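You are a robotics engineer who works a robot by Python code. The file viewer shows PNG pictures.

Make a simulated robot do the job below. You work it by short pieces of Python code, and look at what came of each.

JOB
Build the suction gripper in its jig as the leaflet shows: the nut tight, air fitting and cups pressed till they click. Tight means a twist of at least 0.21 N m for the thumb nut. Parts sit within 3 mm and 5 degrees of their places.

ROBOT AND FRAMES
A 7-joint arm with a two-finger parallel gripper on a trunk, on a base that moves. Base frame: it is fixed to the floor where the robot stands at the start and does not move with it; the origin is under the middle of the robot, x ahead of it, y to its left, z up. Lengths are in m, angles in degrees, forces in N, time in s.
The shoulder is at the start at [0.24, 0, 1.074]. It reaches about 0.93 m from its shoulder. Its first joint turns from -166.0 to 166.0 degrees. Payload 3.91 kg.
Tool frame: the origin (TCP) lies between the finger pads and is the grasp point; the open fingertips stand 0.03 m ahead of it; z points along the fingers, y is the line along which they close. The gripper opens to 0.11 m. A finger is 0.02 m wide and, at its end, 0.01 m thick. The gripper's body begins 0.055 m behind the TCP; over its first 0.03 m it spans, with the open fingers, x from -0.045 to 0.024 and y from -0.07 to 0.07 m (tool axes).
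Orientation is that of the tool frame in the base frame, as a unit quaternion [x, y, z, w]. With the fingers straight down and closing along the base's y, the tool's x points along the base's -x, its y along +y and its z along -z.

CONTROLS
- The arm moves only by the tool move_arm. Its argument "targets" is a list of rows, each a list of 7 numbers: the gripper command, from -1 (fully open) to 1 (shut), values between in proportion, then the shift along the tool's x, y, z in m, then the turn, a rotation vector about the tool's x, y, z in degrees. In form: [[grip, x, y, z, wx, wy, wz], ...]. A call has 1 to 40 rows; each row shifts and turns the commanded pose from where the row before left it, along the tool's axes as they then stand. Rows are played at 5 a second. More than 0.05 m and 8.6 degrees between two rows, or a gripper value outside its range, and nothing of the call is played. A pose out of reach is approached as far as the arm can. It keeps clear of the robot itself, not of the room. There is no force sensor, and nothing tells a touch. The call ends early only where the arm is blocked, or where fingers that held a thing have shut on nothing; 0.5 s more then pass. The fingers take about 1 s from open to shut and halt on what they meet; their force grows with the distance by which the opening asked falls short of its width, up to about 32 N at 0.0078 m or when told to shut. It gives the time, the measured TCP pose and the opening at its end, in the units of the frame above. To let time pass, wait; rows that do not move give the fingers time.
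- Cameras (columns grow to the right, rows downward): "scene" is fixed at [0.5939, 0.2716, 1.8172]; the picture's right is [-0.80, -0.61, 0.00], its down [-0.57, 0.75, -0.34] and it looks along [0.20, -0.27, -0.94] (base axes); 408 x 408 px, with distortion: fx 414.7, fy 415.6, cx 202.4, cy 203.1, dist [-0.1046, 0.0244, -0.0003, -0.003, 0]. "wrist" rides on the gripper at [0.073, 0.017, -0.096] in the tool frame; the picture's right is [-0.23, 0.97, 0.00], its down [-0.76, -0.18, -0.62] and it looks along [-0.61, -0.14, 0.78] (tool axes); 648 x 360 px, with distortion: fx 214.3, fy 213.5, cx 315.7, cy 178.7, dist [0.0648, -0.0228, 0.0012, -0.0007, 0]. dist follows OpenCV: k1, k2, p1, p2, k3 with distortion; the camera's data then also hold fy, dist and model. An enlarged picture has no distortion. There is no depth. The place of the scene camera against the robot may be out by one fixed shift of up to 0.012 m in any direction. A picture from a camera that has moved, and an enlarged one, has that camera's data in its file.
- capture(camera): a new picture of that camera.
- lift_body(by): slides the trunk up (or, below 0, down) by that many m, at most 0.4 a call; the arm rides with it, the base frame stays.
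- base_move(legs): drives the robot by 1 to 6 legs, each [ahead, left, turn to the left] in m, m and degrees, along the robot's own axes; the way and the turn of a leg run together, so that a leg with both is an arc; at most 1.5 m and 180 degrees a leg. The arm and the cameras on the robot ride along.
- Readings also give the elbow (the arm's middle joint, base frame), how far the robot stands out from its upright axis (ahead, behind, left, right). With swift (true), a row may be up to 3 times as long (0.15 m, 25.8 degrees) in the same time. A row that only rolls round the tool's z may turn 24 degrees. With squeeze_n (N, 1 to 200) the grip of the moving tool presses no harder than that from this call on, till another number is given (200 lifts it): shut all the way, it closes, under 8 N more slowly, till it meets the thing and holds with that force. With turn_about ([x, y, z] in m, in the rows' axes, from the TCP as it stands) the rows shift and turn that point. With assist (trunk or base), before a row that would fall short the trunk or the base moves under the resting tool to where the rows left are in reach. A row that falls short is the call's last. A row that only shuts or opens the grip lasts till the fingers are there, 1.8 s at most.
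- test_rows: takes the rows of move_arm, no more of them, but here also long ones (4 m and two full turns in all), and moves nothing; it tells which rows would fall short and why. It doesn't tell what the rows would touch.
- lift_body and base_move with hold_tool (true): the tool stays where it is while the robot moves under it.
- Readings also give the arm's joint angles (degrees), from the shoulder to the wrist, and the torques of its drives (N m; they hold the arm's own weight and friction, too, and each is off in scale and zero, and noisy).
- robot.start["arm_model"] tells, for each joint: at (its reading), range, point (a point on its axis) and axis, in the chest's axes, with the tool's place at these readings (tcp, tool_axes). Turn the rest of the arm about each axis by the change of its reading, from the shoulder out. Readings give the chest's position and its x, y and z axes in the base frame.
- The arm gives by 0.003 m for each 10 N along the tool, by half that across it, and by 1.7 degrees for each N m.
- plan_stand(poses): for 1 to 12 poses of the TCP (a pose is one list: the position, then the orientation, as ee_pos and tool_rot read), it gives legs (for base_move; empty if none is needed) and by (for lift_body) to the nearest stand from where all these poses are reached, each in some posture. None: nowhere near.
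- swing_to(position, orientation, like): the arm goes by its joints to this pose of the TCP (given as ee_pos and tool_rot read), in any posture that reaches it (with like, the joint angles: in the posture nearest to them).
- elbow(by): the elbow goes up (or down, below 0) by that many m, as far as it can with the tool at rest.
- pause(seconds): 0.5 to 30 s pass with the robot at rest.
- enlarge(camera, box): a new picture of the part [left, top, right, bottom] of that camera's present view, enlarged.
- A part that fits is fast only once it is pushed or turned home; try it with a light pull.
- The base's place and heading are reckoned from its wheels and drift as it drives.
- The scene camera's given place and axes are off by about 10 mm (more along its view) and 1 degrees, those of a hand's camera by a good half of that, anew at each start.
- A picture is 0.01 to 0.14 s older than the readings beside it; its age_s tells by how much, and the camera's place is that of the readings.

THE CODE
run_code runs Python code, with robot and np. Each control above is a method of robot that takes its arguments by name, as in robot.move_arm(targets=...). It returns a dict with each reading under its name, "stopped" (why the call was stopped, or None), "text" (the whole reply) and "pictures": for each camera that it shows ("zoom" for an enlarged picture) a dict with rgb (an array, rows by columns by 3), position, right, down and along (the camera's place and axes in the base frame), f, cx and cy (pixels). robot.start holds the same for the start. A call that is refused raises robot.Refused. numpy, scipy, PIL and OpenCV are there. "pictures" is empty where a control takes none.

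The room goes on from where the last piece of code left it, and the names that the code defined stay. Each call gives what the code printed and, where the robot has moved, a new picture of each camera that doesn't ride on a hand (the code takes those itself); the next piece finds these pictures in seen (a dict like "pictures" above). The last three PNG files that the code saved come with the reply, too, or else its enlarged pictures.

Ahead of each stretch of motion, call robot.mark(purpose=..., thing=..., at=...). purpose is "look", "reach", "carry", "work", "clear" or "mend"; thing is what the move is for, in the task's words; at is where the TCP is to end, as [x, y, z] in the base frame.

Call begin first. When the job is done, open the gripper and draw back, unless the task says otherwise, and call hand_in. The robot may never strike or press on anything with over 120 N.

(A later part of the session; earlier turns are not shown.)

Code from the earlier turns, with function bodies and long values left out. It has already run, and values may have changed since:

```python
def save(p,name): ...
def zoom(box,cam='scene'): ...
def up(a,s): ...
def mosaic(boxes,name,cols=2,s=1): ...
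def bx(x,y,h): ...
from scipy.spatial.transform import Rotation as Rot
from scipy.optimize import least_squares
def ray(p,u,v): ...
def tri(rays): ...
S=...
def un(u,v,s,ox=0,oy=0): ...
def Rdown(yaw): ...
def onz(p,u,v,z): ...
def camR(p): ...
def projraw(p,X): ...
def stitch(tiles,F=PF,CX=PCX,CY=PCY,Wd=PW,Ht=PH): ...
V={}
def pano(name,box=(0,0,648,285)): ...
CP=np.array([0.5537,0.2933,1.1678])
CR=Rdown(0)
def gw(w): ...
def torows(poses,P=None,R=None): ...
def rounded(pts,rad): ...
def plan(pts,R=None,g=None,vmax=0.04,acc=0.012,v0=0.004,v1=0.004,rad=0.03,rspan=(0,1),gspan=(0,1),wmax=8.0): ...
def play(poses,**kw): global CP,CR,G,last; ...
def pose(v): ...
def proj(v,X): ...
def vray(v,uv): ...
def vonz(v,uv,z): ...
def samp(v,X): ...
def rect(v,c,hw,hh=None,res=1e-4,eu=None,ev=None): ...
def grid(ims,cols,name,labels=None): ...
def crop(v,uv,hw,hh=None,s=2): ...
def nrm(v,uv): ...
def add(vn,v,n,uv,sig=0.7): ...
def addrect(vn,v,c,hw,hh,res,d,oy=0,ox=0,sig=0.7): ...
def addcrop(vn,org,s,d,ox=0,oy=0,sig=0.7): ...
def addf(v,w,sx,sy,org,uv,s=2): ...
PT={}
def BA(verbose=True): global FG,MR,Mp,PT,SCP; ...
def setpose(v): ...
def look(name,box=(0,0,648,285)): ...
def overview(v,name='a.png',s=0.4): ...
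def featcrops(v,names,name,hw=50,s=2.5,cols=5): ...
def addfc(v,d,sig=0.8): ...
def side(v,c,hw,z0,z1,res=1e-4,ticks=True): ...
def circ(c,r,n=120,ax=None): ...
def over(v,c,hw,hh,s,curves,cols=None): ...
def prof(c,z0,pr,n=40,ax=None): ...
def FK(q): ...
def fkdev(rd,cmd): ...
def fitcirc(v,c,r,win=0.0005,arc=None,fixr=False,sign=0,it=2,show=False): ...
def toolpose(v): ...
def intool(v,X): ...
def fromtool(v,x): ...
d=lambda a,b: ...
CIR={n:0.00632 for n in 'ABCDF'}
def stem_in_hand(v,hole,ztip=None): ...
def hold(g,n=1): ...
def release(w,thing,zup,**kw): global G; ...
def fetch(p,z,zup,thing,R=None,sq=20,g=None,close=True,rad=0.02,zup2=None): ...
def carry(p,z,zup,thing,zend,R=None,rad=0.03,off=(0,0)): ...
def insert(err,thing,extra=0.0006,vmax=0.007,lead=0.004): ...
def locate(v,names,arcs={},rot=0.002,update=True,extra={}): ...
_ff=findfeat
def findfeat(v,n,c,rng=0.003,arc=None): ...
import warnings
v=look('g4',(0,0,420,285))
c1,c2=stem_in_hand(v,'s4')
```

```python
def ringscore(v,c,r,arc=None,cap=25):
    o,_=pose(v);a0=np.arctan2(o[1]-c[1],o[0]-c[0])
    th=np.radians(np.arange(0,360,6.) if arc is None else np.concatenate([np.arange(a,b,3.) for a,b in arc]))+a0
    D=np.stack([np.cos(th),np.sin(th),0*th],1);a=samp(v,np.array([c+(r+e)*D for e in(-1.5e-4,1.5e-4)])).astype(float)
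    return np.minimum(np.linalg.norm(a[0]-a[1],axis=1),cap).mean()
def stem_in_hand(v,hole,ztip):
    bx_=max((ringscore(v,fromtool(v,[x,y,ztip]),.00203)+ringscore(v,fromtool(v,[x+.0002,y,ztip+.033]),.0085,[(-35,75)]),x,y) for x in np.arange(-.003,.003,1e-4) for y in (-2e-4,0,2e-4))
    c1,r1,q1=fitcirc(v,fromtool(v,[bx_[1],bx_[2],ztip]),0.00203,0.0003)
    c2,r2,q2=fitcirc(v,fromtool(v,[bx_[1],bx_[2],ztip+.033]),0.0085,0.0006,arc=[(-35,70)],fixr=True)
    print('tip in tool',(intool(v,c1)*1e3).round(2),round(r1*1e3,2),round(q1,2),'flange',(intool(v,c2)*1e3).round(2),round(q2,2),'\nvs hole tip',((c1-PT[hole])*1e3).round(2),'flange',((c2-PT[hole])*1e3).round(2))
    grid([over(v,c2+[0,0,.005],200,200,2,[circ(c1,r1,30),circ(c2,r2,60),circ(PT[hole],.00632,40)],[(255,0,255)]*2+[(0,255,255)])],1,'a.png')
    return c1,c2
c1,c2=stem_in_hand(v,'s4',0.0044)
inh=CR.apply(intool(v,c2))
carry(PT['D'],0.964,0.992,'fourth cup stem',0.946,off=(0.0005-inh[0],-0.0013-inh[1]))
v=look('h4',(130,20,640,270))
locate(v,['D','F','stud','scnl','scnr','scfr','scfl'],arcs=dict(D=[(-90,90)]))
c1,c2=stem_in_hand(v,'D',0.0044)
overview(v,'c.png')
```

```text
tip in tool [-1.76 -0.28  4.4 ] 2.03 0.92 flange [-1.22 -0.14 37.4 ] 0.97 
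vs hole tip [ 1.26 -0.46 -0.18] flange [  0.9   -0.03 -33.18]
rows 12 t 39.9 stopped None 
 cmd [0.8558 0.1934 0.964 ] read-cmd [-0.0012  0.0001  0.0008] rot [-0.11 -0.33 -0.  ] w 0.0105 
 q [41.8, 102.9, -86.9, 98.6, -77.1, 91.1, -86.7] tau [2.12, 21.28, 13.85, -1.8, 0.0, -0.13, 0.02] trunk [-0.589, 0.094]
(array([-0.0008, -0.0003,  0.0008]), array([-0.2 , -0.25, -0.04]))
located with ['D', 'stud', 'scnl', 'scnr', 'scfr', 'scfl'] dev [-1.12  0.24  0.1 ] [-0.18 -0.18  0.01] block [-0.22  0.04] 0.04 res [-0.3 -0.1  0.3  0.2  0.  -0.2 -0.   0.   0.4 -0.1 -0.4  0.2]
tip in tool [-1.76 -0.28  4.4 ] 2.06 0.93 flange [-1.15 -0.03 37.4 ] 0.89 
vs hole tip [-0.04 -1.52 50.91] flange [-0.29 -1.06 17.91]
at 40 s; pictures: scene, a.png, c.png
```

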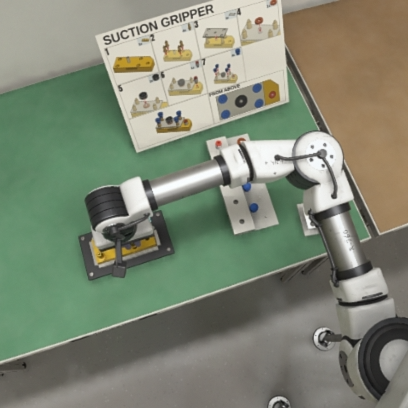

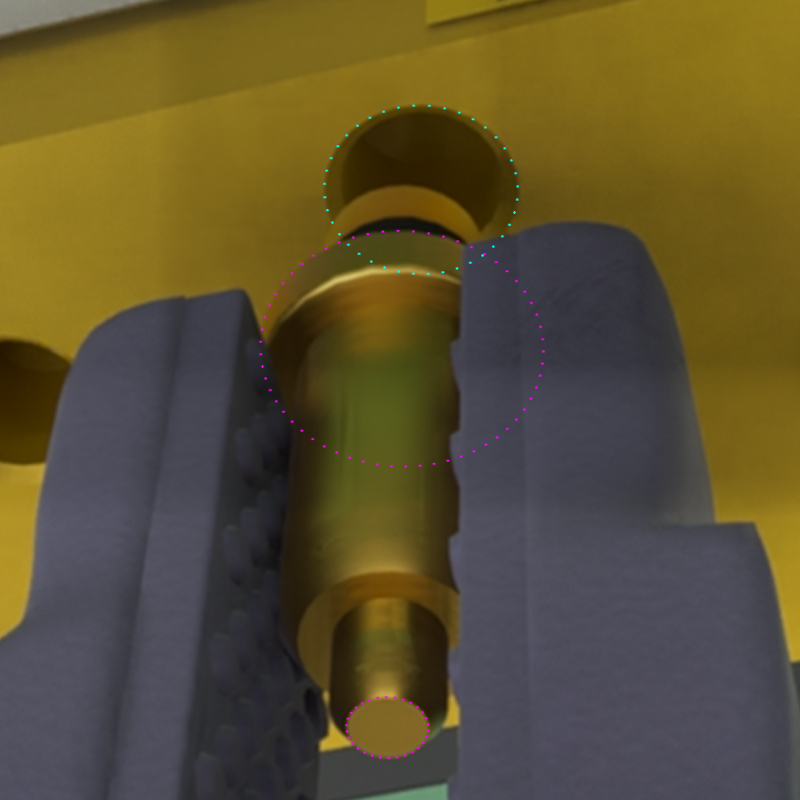

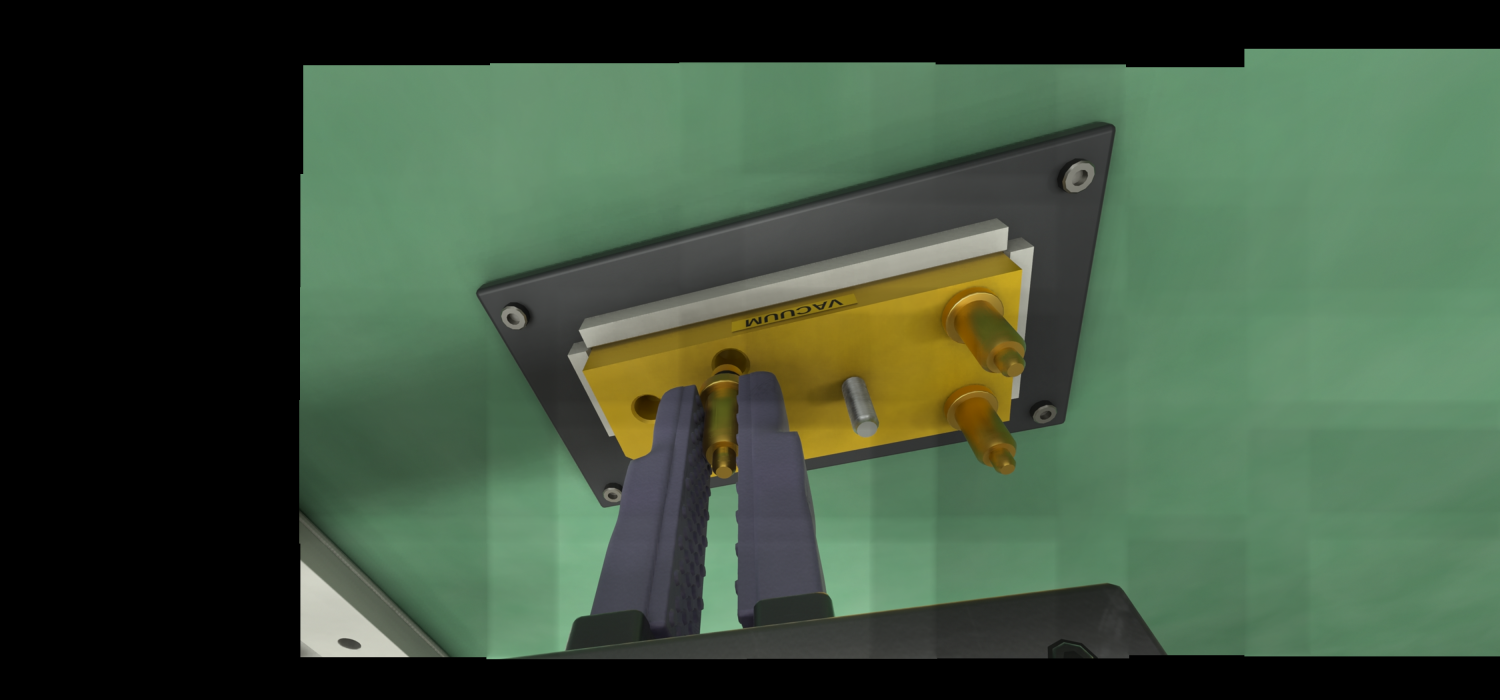

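```python
insert([-0.0005,-0.0008,0.0183],'fourth cup stem',extra=0.0005)
v=look('i4',(130,40,640,270))
locate(v,['stud','scnl','scnr','scfl'])
c1,c2=stem_in_hand(v,'D',0.004)
# plate geometry from the earlier views
pc=PT['pc']
grid([rect(x,pc,0.07,0.045,1.5e-4) for x in (S['plate'],V['v3'])],1,'b.png')
```

```text
rows 3 t 40.9 stopped None 
 cmd [0.8563 0.1942 0.9452] read-cmd [-0.0007  0.0008  0.0006] rot [-0.07 -0.22 -0.  ] w 0.0105 
 q [41.6, 101.6, -88.4, 99.0, -78.6, 89.7, -86.3] tau [1.5, 21.48, 13.28, -1.56, -0.11, -0.39, -0.04] trunk [-0.589, 0.094]
(array([-0.    , -0.    ,  0.0015]), array([-0.13, -0.28, -0.18]))
located with ['stud', 'scnl', 'scnr', 'scfl'] dev [-0.96  0.66  0.24] [-0.16 -0.17 -0.01] block [-0.13  0.01] 0.0 res [ 0.   0.   0.1 -0.3  0.1  0.2 -0.4  0.1]
tip in tool [-1.44 -0.19  4.  ] 2.05 0.95 flange [-0.93 -0.03 37.  ] 0.86 
vs hole tip [ 0.54 -0.04 32.65] flange [ 0.32  0.29 -0.35]
at 41 s; pictures: scene, a.png, b.png
```

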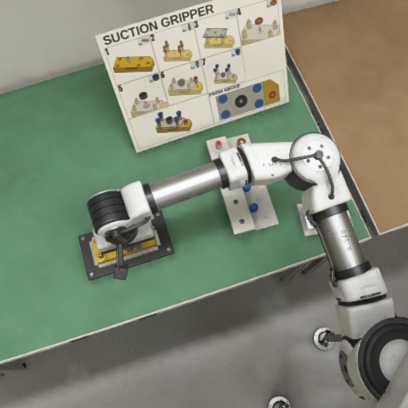

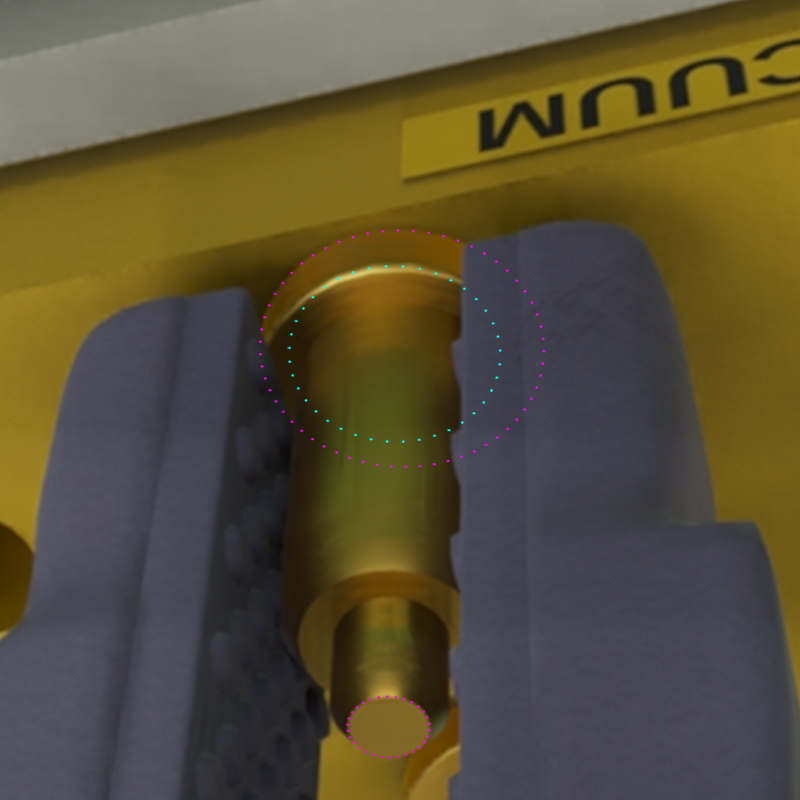

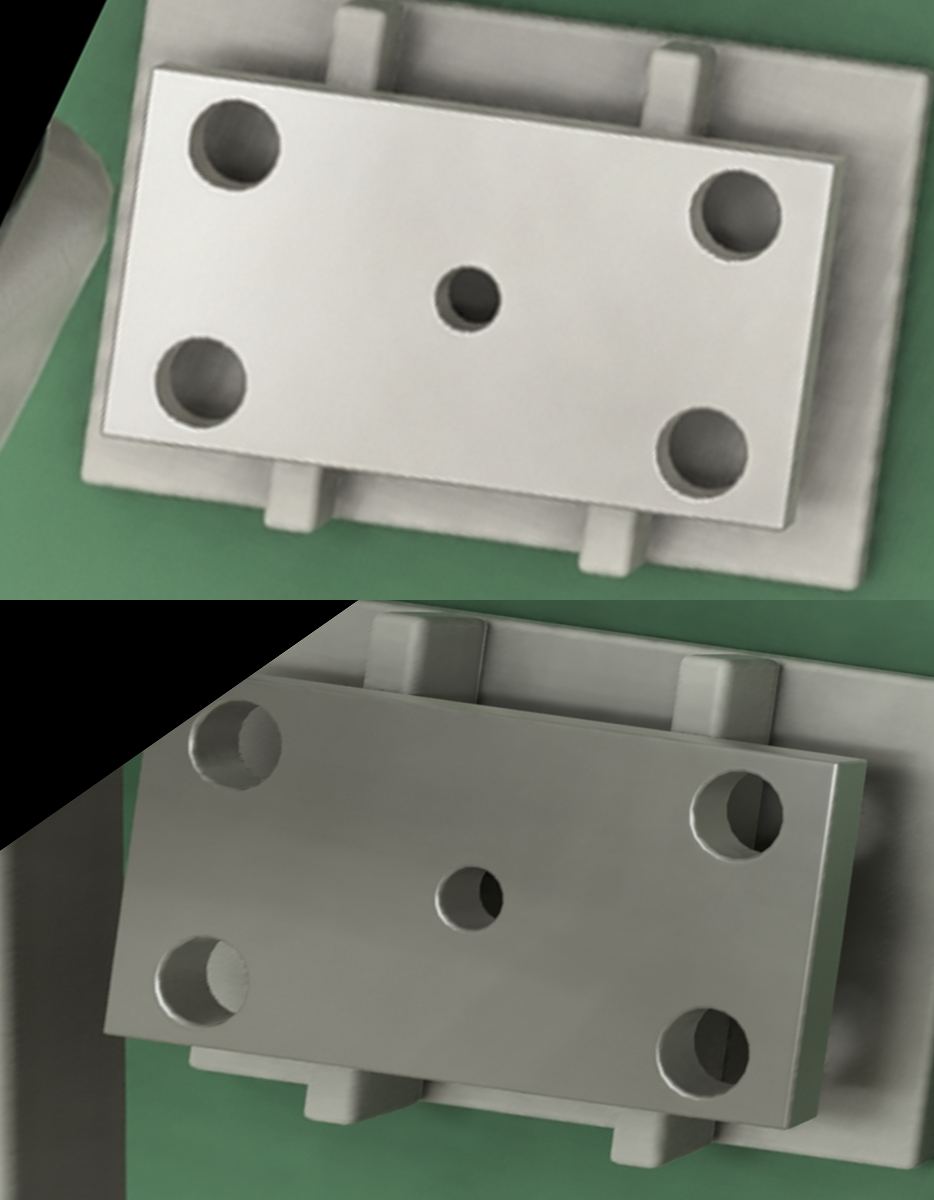

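```python
release(0.026,'fourth cup stem',0.995)
robot.mark(purpose='reach',thing='clamp plate',at=[0.5497,-0.1354,0.922])
r=play(plan([[CP[0],CP[1],0.998],[pc[0],pc[1],0.975],[pc[0],pc[1],0.938]],Rdown(-43),-1.0,rad=0.02,rspan=(.15,.8),gspan=(.25,.8)));print(fkdev(r,(CP,CR)))
v=look('hp',(100,30,648,285));overview(v)
```

```text
rows 1 t 41.7 stopped None 
 cmd [0.8563 0.1942 0.9452] read-cmd [-0.0007  0.0008  0.0006] rot [-0.07 -0.22 -0.  ] w 0.0259 
 q [41.6, 101.6, -88.4, 99.1, -78.6, 89.7, -86.3] tau [1.6, 21.79, 13.9, -1.72, 0.04, -0.18, -0.04] trunk [-0.589, 0.094]
rows 16 t 45.8 stopped None 
 cmd [ 0.5497 -0.1354  0.938 ] read-cmd [-0.0012 -0.001   0.0011] rot [ 0.    0.   -0.07] w 0.1099 
 q [117.1, 82.7, -73.6, 136.5, -83.1, 106.5, -117.6] tau [1.17, 17.09, 11.11, -0.75, 0.1, -0.16, 0.0] trunk [-0.589, 0.094]
(array([-0.0007, -0.0011,  0.0006]), array([-0.  , -0.06, -0.06]))
at 46 s; pictures: scene, a.png
```

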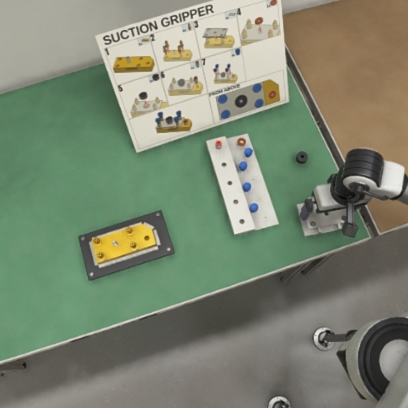

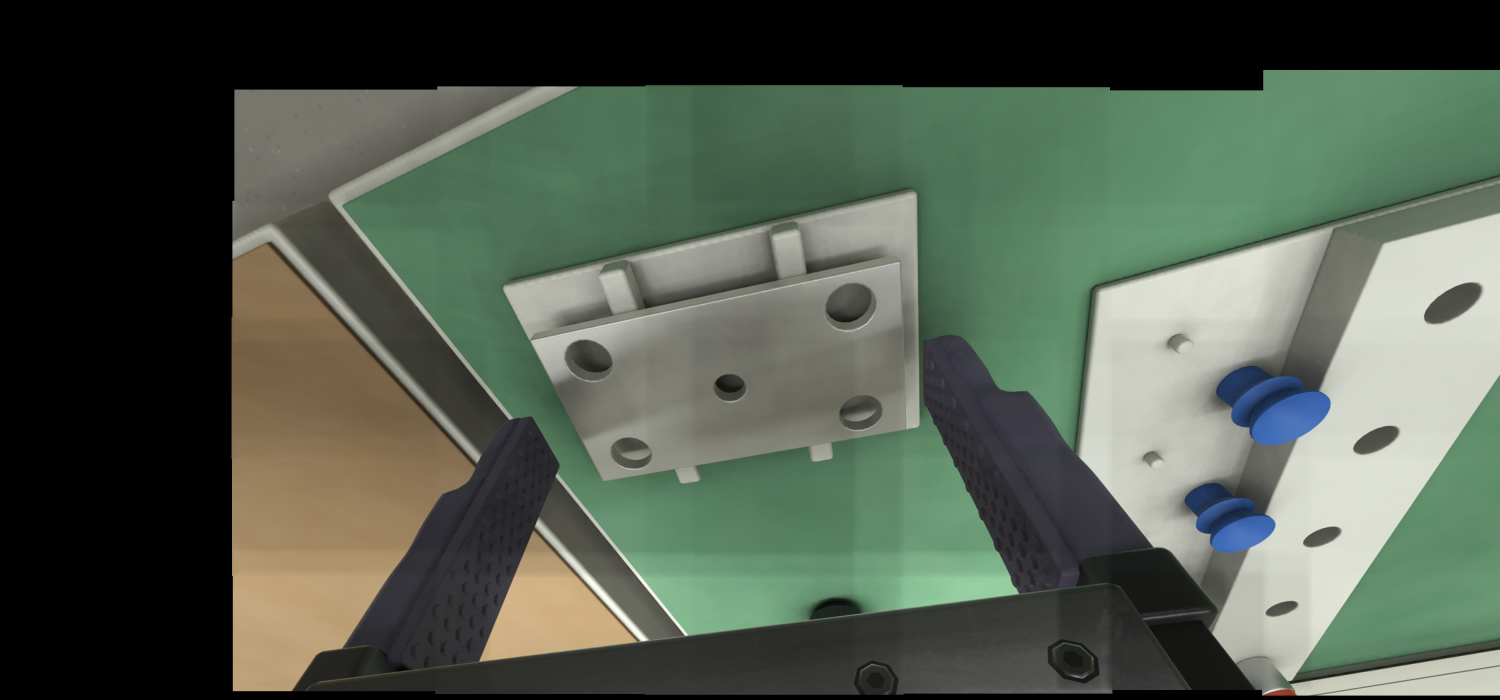

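```python
CIR['ph']=0.0068;CIR['pcn']=0.0049
PH5=np.array([[.018,.038,0],[.018,-.038,0],[-.018,.038,0],[-.018,-.038,0],[0,0,0]])
def plate_in_tool(v,x0,tilt=0.003,idx=range(5),arcs={},name='a.png'):
    # x: position in tool axes, small rotation in tool axes
    P=lambda x,M=PH5:fromtool(v,x[:3]+Rot.from_rotvec(x[3:]).apply(M))
    x=np.array(x0,float)
    for it in range(3):
        ob={};rs=[]
        for i in idx:
            n='ph' if i<4 else 'pcn';c,rr,q=findfeat(v,n,P(x)[i],0.004 if it==0 else 0.0005,arcs.get(i));rs.append((round(rr*1e3,2),round(q,2)))
            if q>0.5: ob[i]=proj(v,c)
        f=lambda x:np.r_[np.concatenate([(proj(v,P(x)[i])-ob[i])/.6 for i in ob]),(x[3:5]-x0[3:5])/tilt]
        s=least_squares(f,x,x_scale=1e-3,loss='soft_l1');x=s.x
    sd=np.sqrt(np.diag(np.linalg.inv(s.jac.T@s.jac)))
    print('plate in tool',(x[:3]*1e3).round(2),np.degrees(x[3:]).round(2),'sd',(sd[:3]*1e3).round(2),np.degrees(sd[3:]).round(2),rs,'res',(s.fun[:-2]*.6).round(1))
    t=np.linspace(-1,1,25)[:,None];E=np.vstack([np.hstack([.028*t,0*t+sy*.052,0*t]) for sy in(-1,1)]+[np.hstack([0*t+sx*.028,.052*t,0*t+zz]) for sx,zz in((-1,0),(1,0),(1,.005))])
    grid([over(v,P(x)[4],620,370,1.2,[circ(c,CIR['ph' if i<4 else 'pcn'],24) for i,c in enumerate(P(x))]+[P(x,E)])],1,name)
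    return x
xp_=plate_in_tool(v,np.array([0,0,0.0403,0,0,0]))
```

```text
plate in tool [ 0.27  1.16 40.15] [ 0.   -0.12  0.05] sd [0.09 0.04 0.14] [0.13 0.17 0.09] [(np.float64(6.91), 0.85), (np.float64(6.92), 0.96), (np.float64(6.72), 0.99), (np.float64(6.78), 1.0), (np.float64(4.86), 1.0)] res [ 0.2  0.5  0.   0.3  0.2 -0.3 -0.1 -0.1 -0.4 -0.6]
at 46 s; pictures: a.png
```

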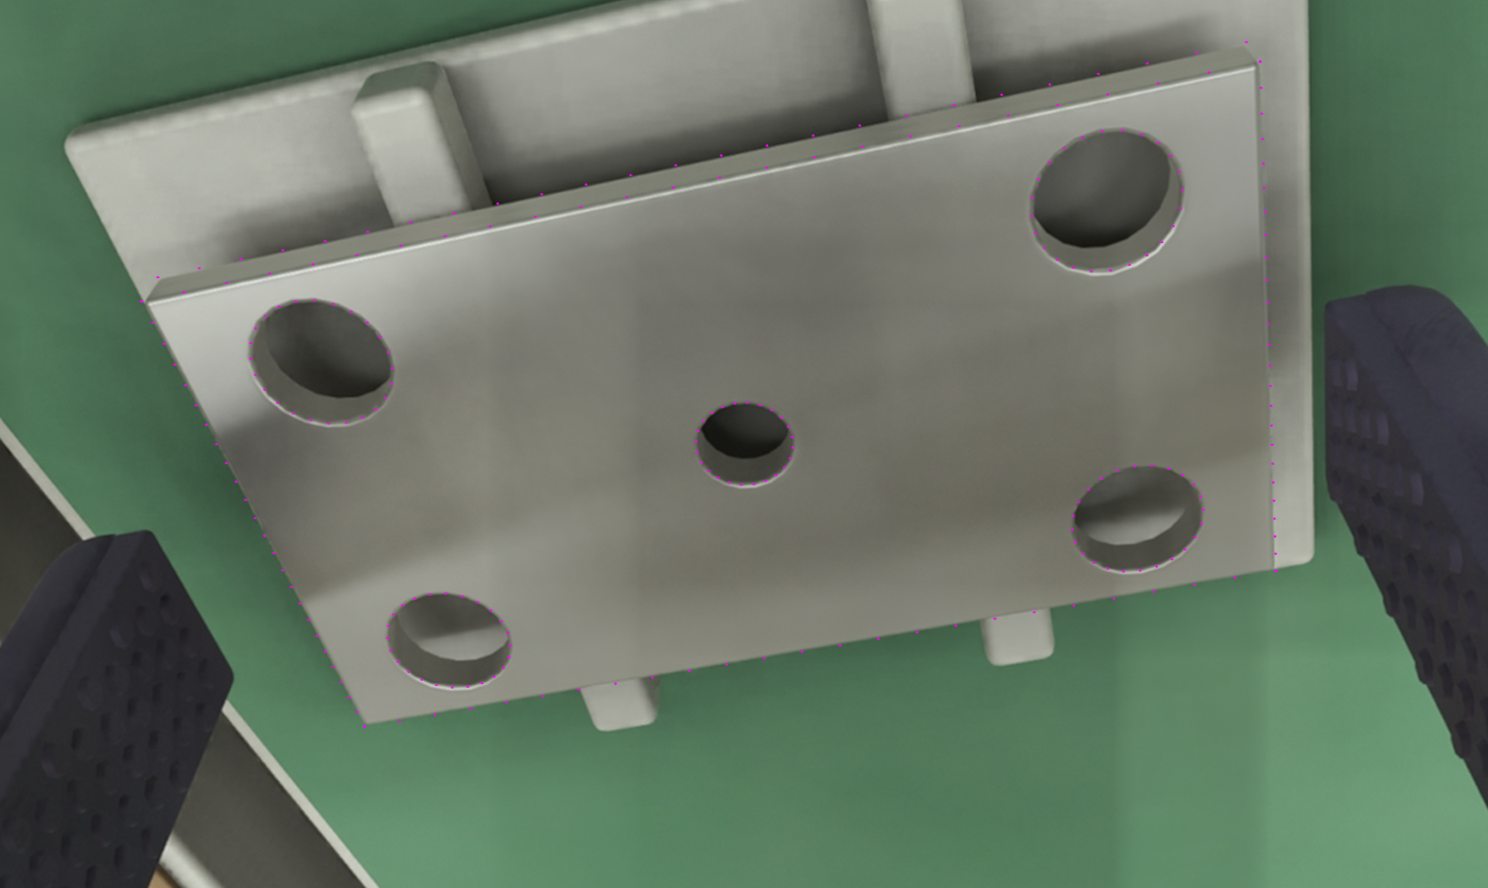

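```python
tg=CP+CR.apply([0.0002,0.0009,0.0169])
robot.mark(purpose='reach',thing='clamp plate',at=tg.tolist())
ps=plan([[tg[0],tg[1],CP[2]-0.005],tg],vmax=0.008,rad=0.002);ps.append((1.0,ps[-1][1],ps[-1][2]))
r=play(ps,squeeze_n=28);print(fkdev(r,(CP,CR)))
v=look('gp',(190,90,440,250))
xp_=plate_in_tool(v,np.array([0,0,0.0233,0,0,0]))
```

```text
rows 4 t 47.5 stopped None 
 cmd [ 0.5502 -0.1346  0.9211] read-cmd [-0.0013 -0.0008  0.0023] rot [-0.11  0.04 -0.07] w 0.1033 
 q [116.9, 79.6, -75.6, 137.2, -86.6, 107.3, -117.4] tau [2.01, 16.62, 10.46, -0.2, -0.01, -0.12, 0.0] trunk [-0.589, 0.094]
(array([ 0.0005,  0.0004, -0.0002]), array([ 0.02, -0.07, -0.11]))
plate in tool [-0.1  -0.03 23.52] [-0.08 -0.12 -0.02] sd [0.08 0.04 0.11] [0.13 0.15 0.09] [(np.float64(6.87), 0.82), (np.float64(6.93), 0.75), (np.float64(6.72), 1.0), (np.float64(6.79), 0.98), (np.float64(4.85), 1.0)] res [ 0.3  0.2  0.1  0.3 -0.1 -0.2 -0.1  0.  -0.3 -0.4]
at 48 s; pictures: scene, a.png
```

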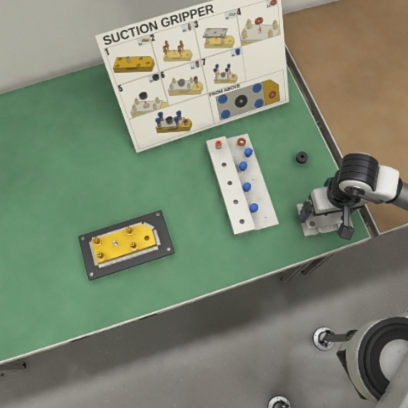

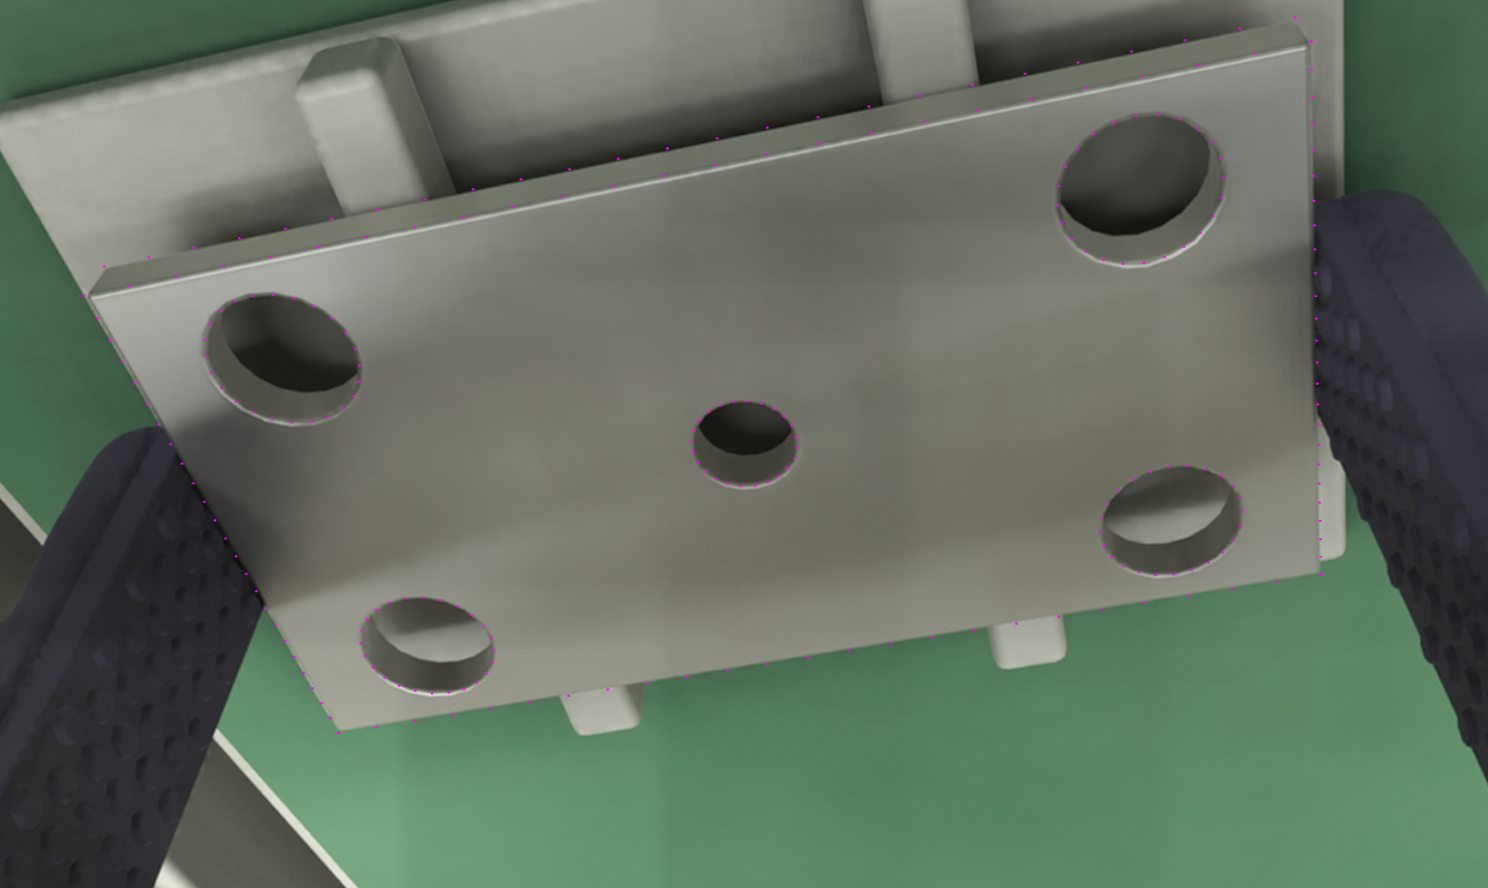

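```python
JC=np.mean([PT[n] for n in 'ABCD'],0);dd=PT['A']+PT['B']-PT['C']-PT['D'];JY=np.degrees(np.arctan2(dd[1],dd[0]))-90;print(JC,PT['stud'],JY)
carry(JC,0.9665,0.996,'clamp plate',0.940,R=Rdown(JY),off=(0.0008,-0.0009),rad=0.02)
v=look('hp2',(130,20,560,260));overview(v,'b.png')
locate(v,['scnl','scnr'],update=False)
xp_=plate_in_tool(v,np.array([0,0,0.0235,0,0,0]),tilt=0.02)
```

```text
[0.89208331 0.21503348 0.90880207] [0.8920548  0.21517699 0.932951  ] -34.441122037724526
rows 18 t 51.7 stopped None 
 cmd [0.8929 0.2141 0.9665] read-cmd [-0.0006  0.0017  0.001 ] rot [-0.11  0.03  0.11] w 0.103 
 q [34.9, 103.5, -89.5, 88.4, -76.5, 91.0, -91.9] tau [2.32, 24.14, 14.73, -1.53, 0.07, -0.14, -0.01] trunk [-0.589, 0.094]
(array([ 0.0007,  0.0008, -0.0008]), array([-0.11,  0.1 , -0.01]))
located with ['scnl', 'scnr'] dev [-0.06  1.55 -0.28] [-0.12  0.13  0.18] block [0. 0.] 0.0 res [ 0.  -0.1 -0.   0.1]
plate in tool [-0.19 -0.09 23.61] [-0.14 -0.23 -0.06] sd [0.08 0.04 0.12] [0.17 0.19 0.1 ] [(np.float64(6.78), 0.73), (np.float64(6.88), 0.64), (np.float64(6.72), 0.96), (np.float64(6.72), 0.89), (np.float64(4.84), 0.98)] res [ 0.3 -0.1  0.1  0.2 -0.2  0.2  0.1  0.  -0.4 -0.3]
at 52 s; pictures: scene, b.png, a.png
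```

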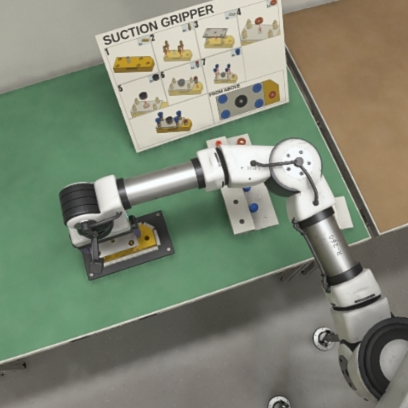

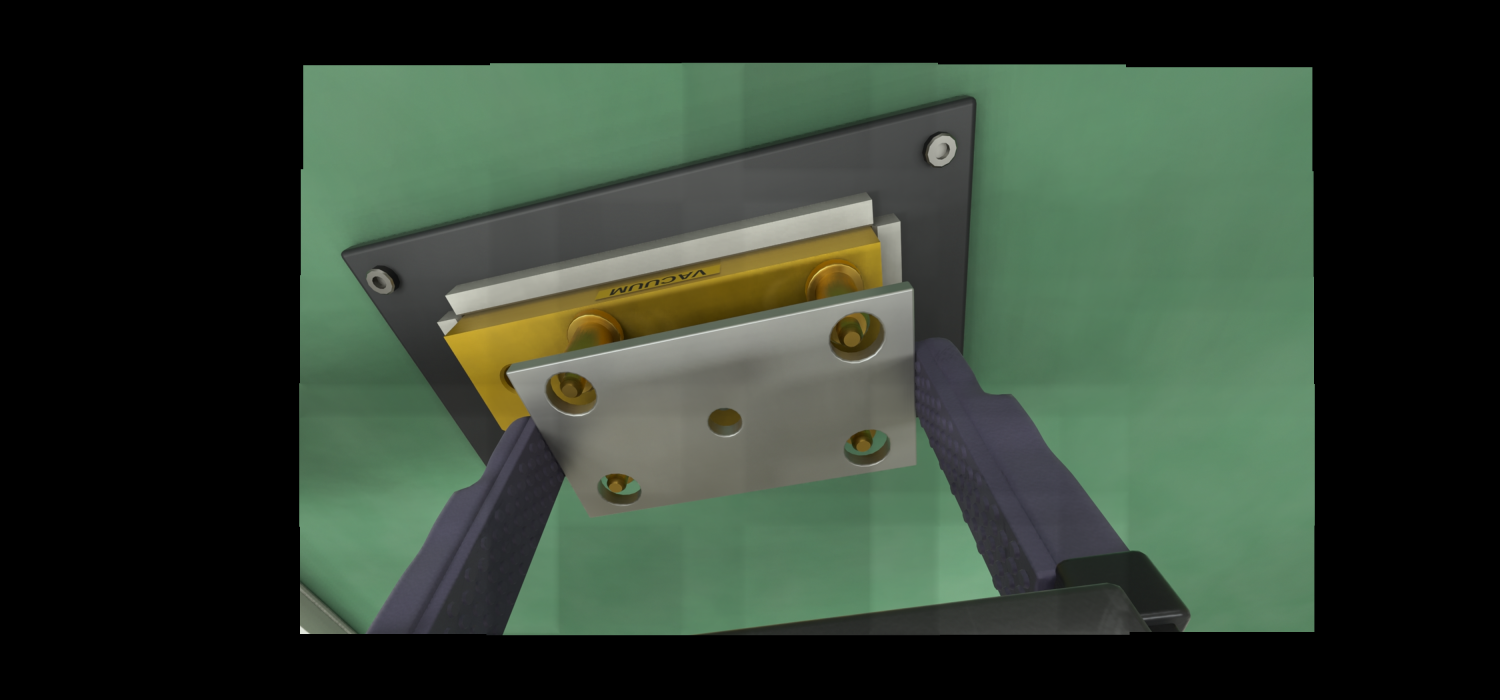

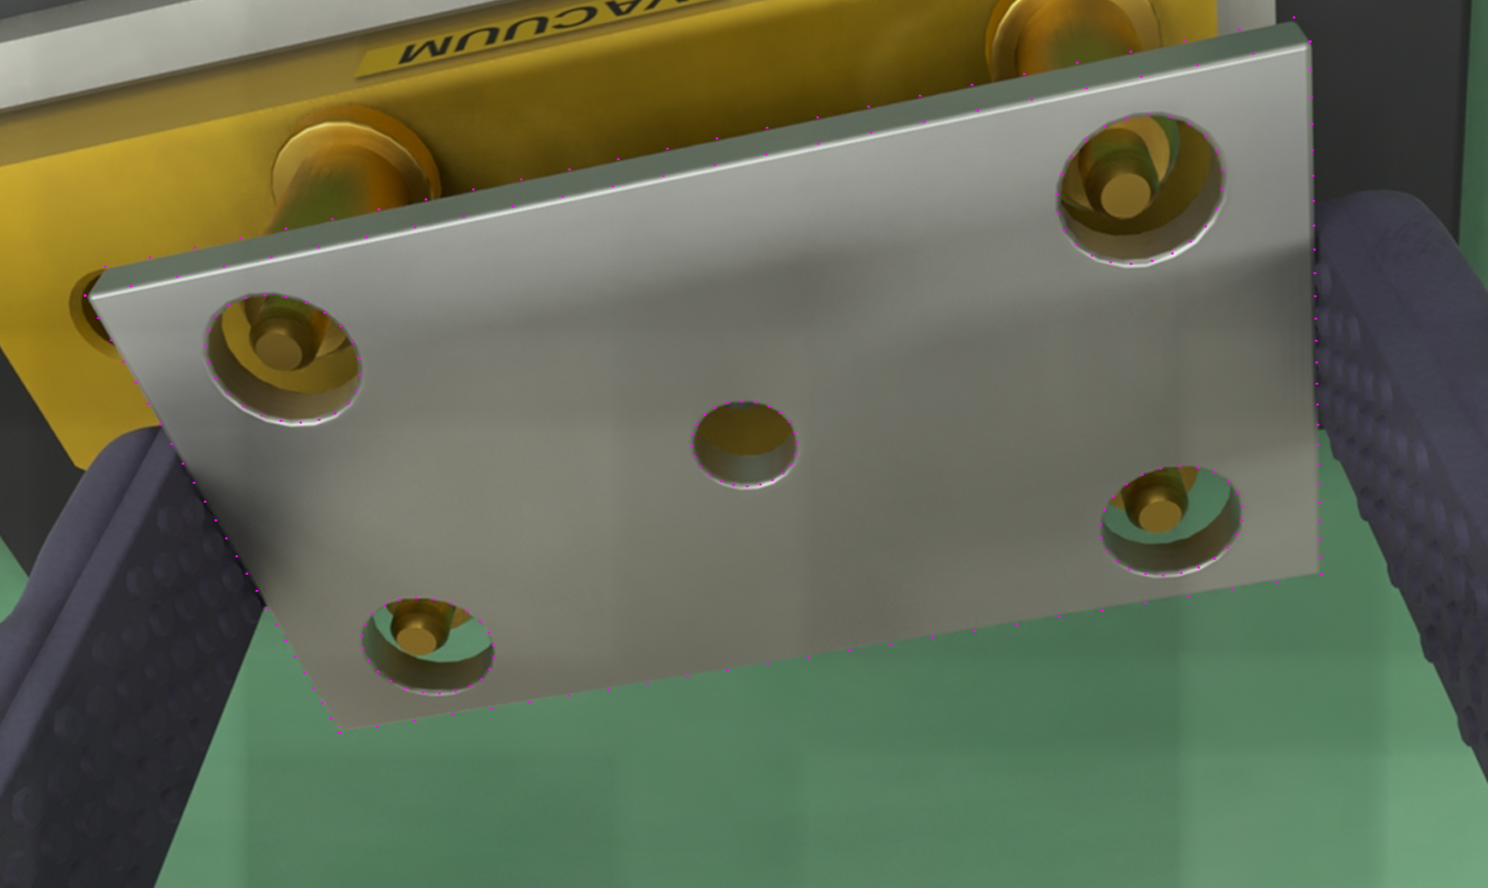

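```python
CIR['tip']=0.00203
HP=fromtool(v,xp_[:3]+Rot.from_rotvec(xp_[3:]).apply(PH5))
E=[]
for i,n in enumerate('BDAC'):
    c,rr,q=findfeat(v,'tip',PT[n]+[0,0,.033],0.0012);E.append(HP[i]-c);print(n,round(rr*1e3,2),q,'tip-hole',((c-PT[n])*1e3).round(2),'plate-tip',(E[-1]*1e3).round(2))
E=np.array(E);m=E.mean(0);rel=HP[:4]-HP[4];dyaw=np.degrees(np.cross(rel,E-m)[:,2].sum()/(rel**2).sum());print(m,dyaw)
```

```text
B 2.05 0.975 tip-hole [ 0.48 -0.68 33.  ] plate-tip [0.13 1.18 0.73]
D 2.04 0.8 tip-hole [ 0.15  0.15 33.  ] plate-tip [0.66 0.07 0.79]
A 2.03 0.925 tip-hole [ 0.11 -0.05 33.  ] plate-tip [0.66 0.63 0.85]
C 2.1 0.8083333333333333 tip-hole [ 0.07 -0.74 33.  ] plate-tip [0.93 1.12 0.89]
[0.00059546 0.00075133 0.00081268] 0.4368655080561937
at 52 s; pictures: none, as the robot has not moved
```

```python
tg=CP+[-0.0007,-0.0005,-0.0262]
robot.mark(purpose='carry',thing='clamp plate',at=tg.tolist())
R2=Rdown(JY-0.25)
ps=[(1.0,np.array([tg[0],tg[1],CP[2]-dz]),R2) for dz in (0.0015,0.004,0.0075,0.012,0.017,0.022,0.0262)]
r=play(ps);print(fkdev(r,(CP,CR)))
v=look('ip',(100,20,580,270));overview(v,'b.png')
locate(v,['scnl','scnr','scfl','stud'],update=True)
xp2=plate_in_tool(v,np.array([0,0,0.0235,0,0,0]),tilt=0.02,arcs={i:[(-80,80)] for i in range(5)})
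print('plate top above block',fromtool(v,xp2[:3])-JC)
```

```text
rows 7 t 53.3 stopped None 
 cmd [0.8922 0.2136 0.9403] read-cmd [-0.0012  0.0004  0.0024] rot [0.   0.   0.36] w 0.103 
 q [35.3, 101.8, -91.2, 89.9, -78.3, 88.9, -91.3] tau [1.92, 23.13, 13.68, -1.66, -0.01, -0.02, 0.05] trunk [-0.589, 0.094]
(array([-0.0001,  0.0006,  0.0003]), array([-0.11, -0.05,  0.34]))
located with ['scnl', 'scnr', 'scfl', 'stud'] dev [-0.87  1.09  0.57] [-0.11  0.19  0.4 ] block [0.08 0.08] 0.0 res [ 0.4 -0.3  0.1  0.3 -1.5  0.  -0.   0. ]
plate in tool [-0.05  0.12 23.39] [ 0.   -0.02  0.05] sd [0.08 0.04 0.12] [0.17 0.18 0.11] [(6.8, 0.98), (6.8, 0.89), (6.8, 1.0), (6.8, 1.0), (4.9, 0.93)] res [-0.2  0.2  0.1  0.1  0.3 -0.1 -0.2  0.1  0.  -0.4]
plate top above block [-0.00073803 -0.00028546  0.00867389]
at 53 s; pictures: scene, b.png, a.png
```

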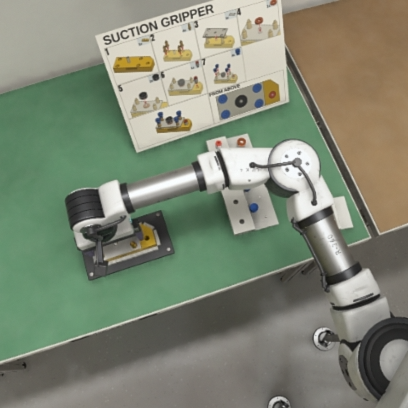

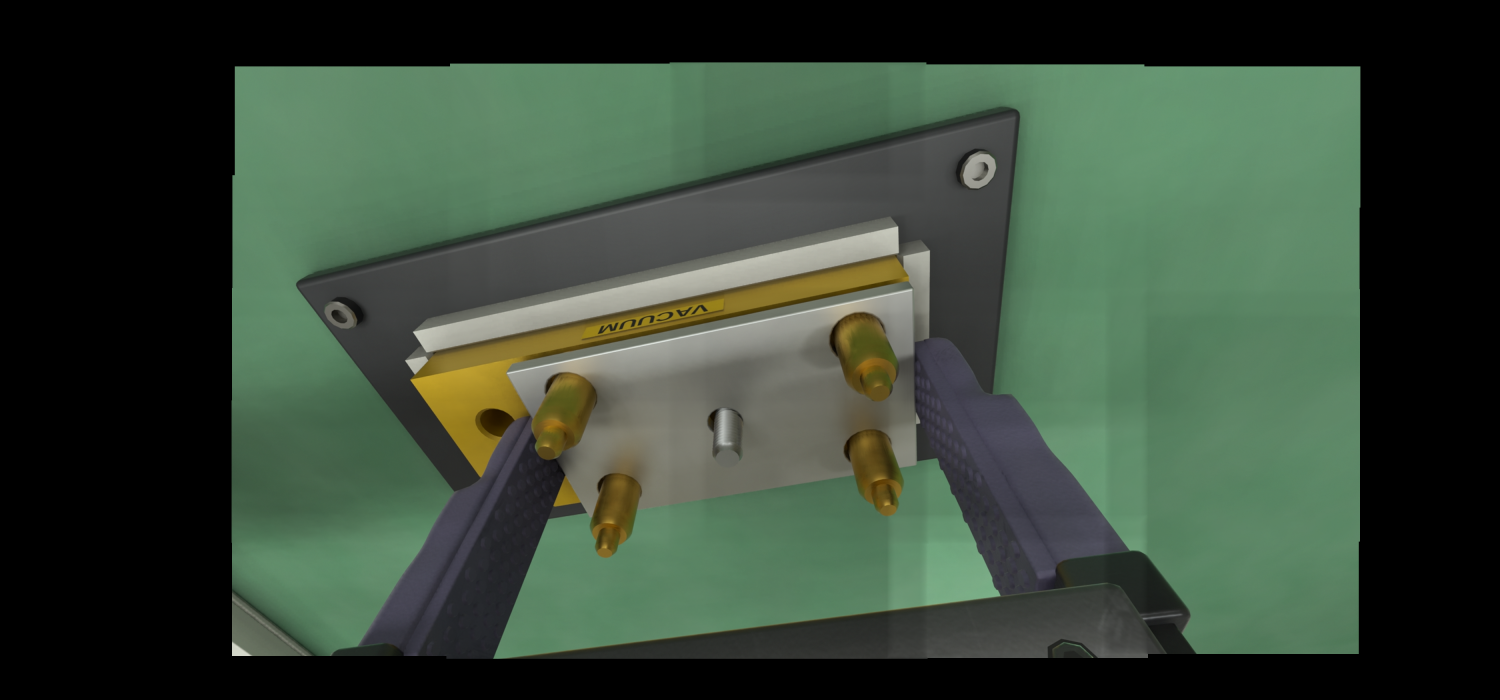

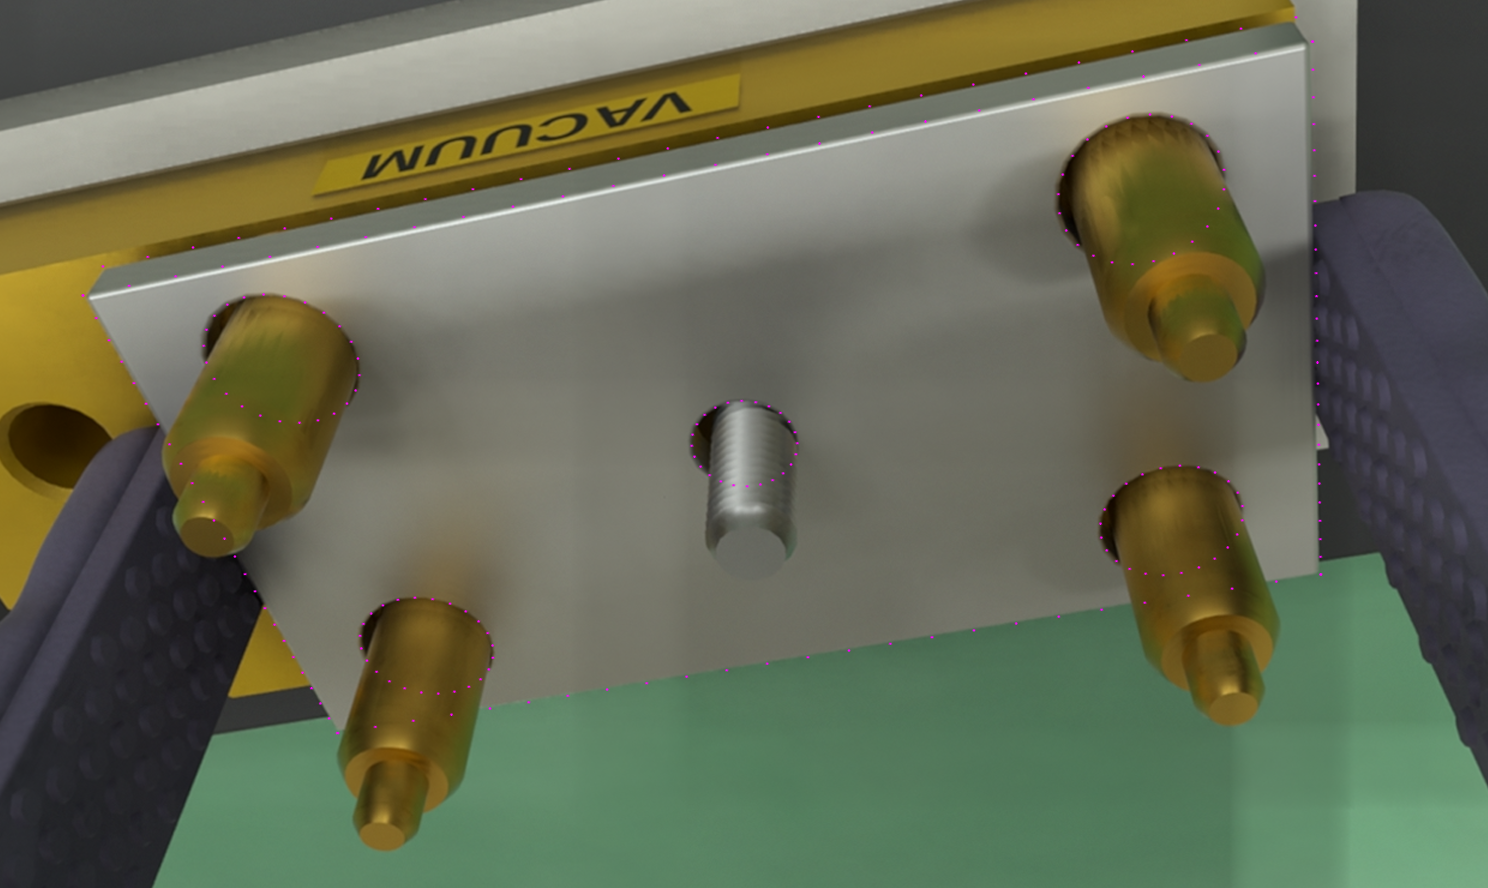

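```python
addfc(V['g2'],dict(p1=(617,138),p2=(864,133),nut=(1124,116)),1)
addfc(V['g3'],dict(p2=(143,107),p3=(383,117),nut=(640,99)),1)
addfc(V['g4'],dict(p3=(361,138),nut=(853,121),wpin=(1124,123)),1)
CIR['cup']=0.0100;CIR['th']=0.0058
VV=lambda n:S[n[2:]] if n.startswith('S.') else V[n]
ims=[];lab=[]
for vn,ns in {'S.t2':['c1','c2'],'S.t1':['c3','c4'],'v1':['c1','c2','c3','c4'],'v2':['c3'],'v3':['c3'],'g2':['c1'],'g3':['c1','c2'],'g4':['c2','c3','c4'],'hp':['c1','c2']}.items():
    for n in ns:
        x=VV(vn);c,rr,q=findfeat(x,'cup',PT[n],0.0025);print(vn,n,((c-PT[n])*1e3).round(2),round(rr*1e3,2),round(q,2))
        ims.append(over(x,c,150*x['f']/1300*0.14/np.linalg.norm(c-pose(x)[0]),150*x['f']/1300*0.14/np.linalg.norm(c-pose(x)[0]),0.9/(x['f']/1300*0.14/np.linalg.norm(c-pose(x)[0])),[circ(c,rr,30)]));lab.append(vn+n);x.setdefault('cups',{})[n]=proj(x,c)
grid(ims,5,'a.png',lab)
for vn,ns in {'g2':['s1'],'g3':['s2'],'g4':['s3'],'hp':['s1','s2','s3','s4']}.items():
    for n in ns:
        x=VV(vn);c,rr,q=findfeat(x,'th',PT[n]-[0,0,.033],0.0025);print(vn,n,((c-PT[n])*1e3).round(2),round(rr*1e3,2),round(q,2));x.setdefault('th',{})['h'+n]=proj(x,c)
```

```text
S.t2 c1 [-0.08 -0.05  0.  ] 9.98 0.97
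S.t2 c2 [-0.46 -0.41  0.  ] 9.99 0.95
S.t1 c3 [-0.   -0.11  0.  ] 9.96 0.95
S.t1 c4 [-0.31 -0.43  0.  ] 9.97 0.97
v1 c1 [ 0.3 -0.4  0. ] 10.0 0.82
v1 c2 [-0.16 -0.73  0.  ] 9.98 0.76
v1 c3 [ 0.18 -0.5   0.  ] 10.05 0.68
v1 c4 [-0.18 -0.78  0.  ] 10.03 0.59
v2 c3 [ 0.03 -0.36  0.  ] 10.01 0.77
v3 c3 [-0.11 -0.04  0.  ] 10.02 0.92
g2 c1 [-0.21 -0.77  0.  ] 9.96 0.97
g3 c1 [0.33 1.13 0.  ] 9.92 0.96
g3 c2 [-0.42  0.97  0.  ] 9.91 0.96
g4 c2 [-0.82 -0.7   0.  ] 10.04 0.98
g4 c3 [-0.23 -0.41  0.  ] 10.03 0.91
g4 c4 [-0.51 -0.8   0.  ] 10.04 0.9
hp c1 [1.42 1.15 0.  ] 10.02 0.94
hp c2 [1.21 0.86 0.  ] 10.02 0.94
g2 s1 [ -0.22  -0.84 -33.  ] 6.01 1.0
g3 s2 [  0.04   1.08 -33.  ] 6.01 1.0
g4 s3 [ -0.1   -0.25 -33.  ] 6.06 1.0
hp s1 [  0.53   0.99 -33.  ] 5.98 0.98
hp s2 [  0.57   1.17 -33.  ] 5.99 1.0
hp s3 [  0.79   1.04 -33.  ] 5.96 0.9
hp s4 [  0.98   0.93 -33.  ] 5.96 0.82
at 53 s; pictures: a.png
```

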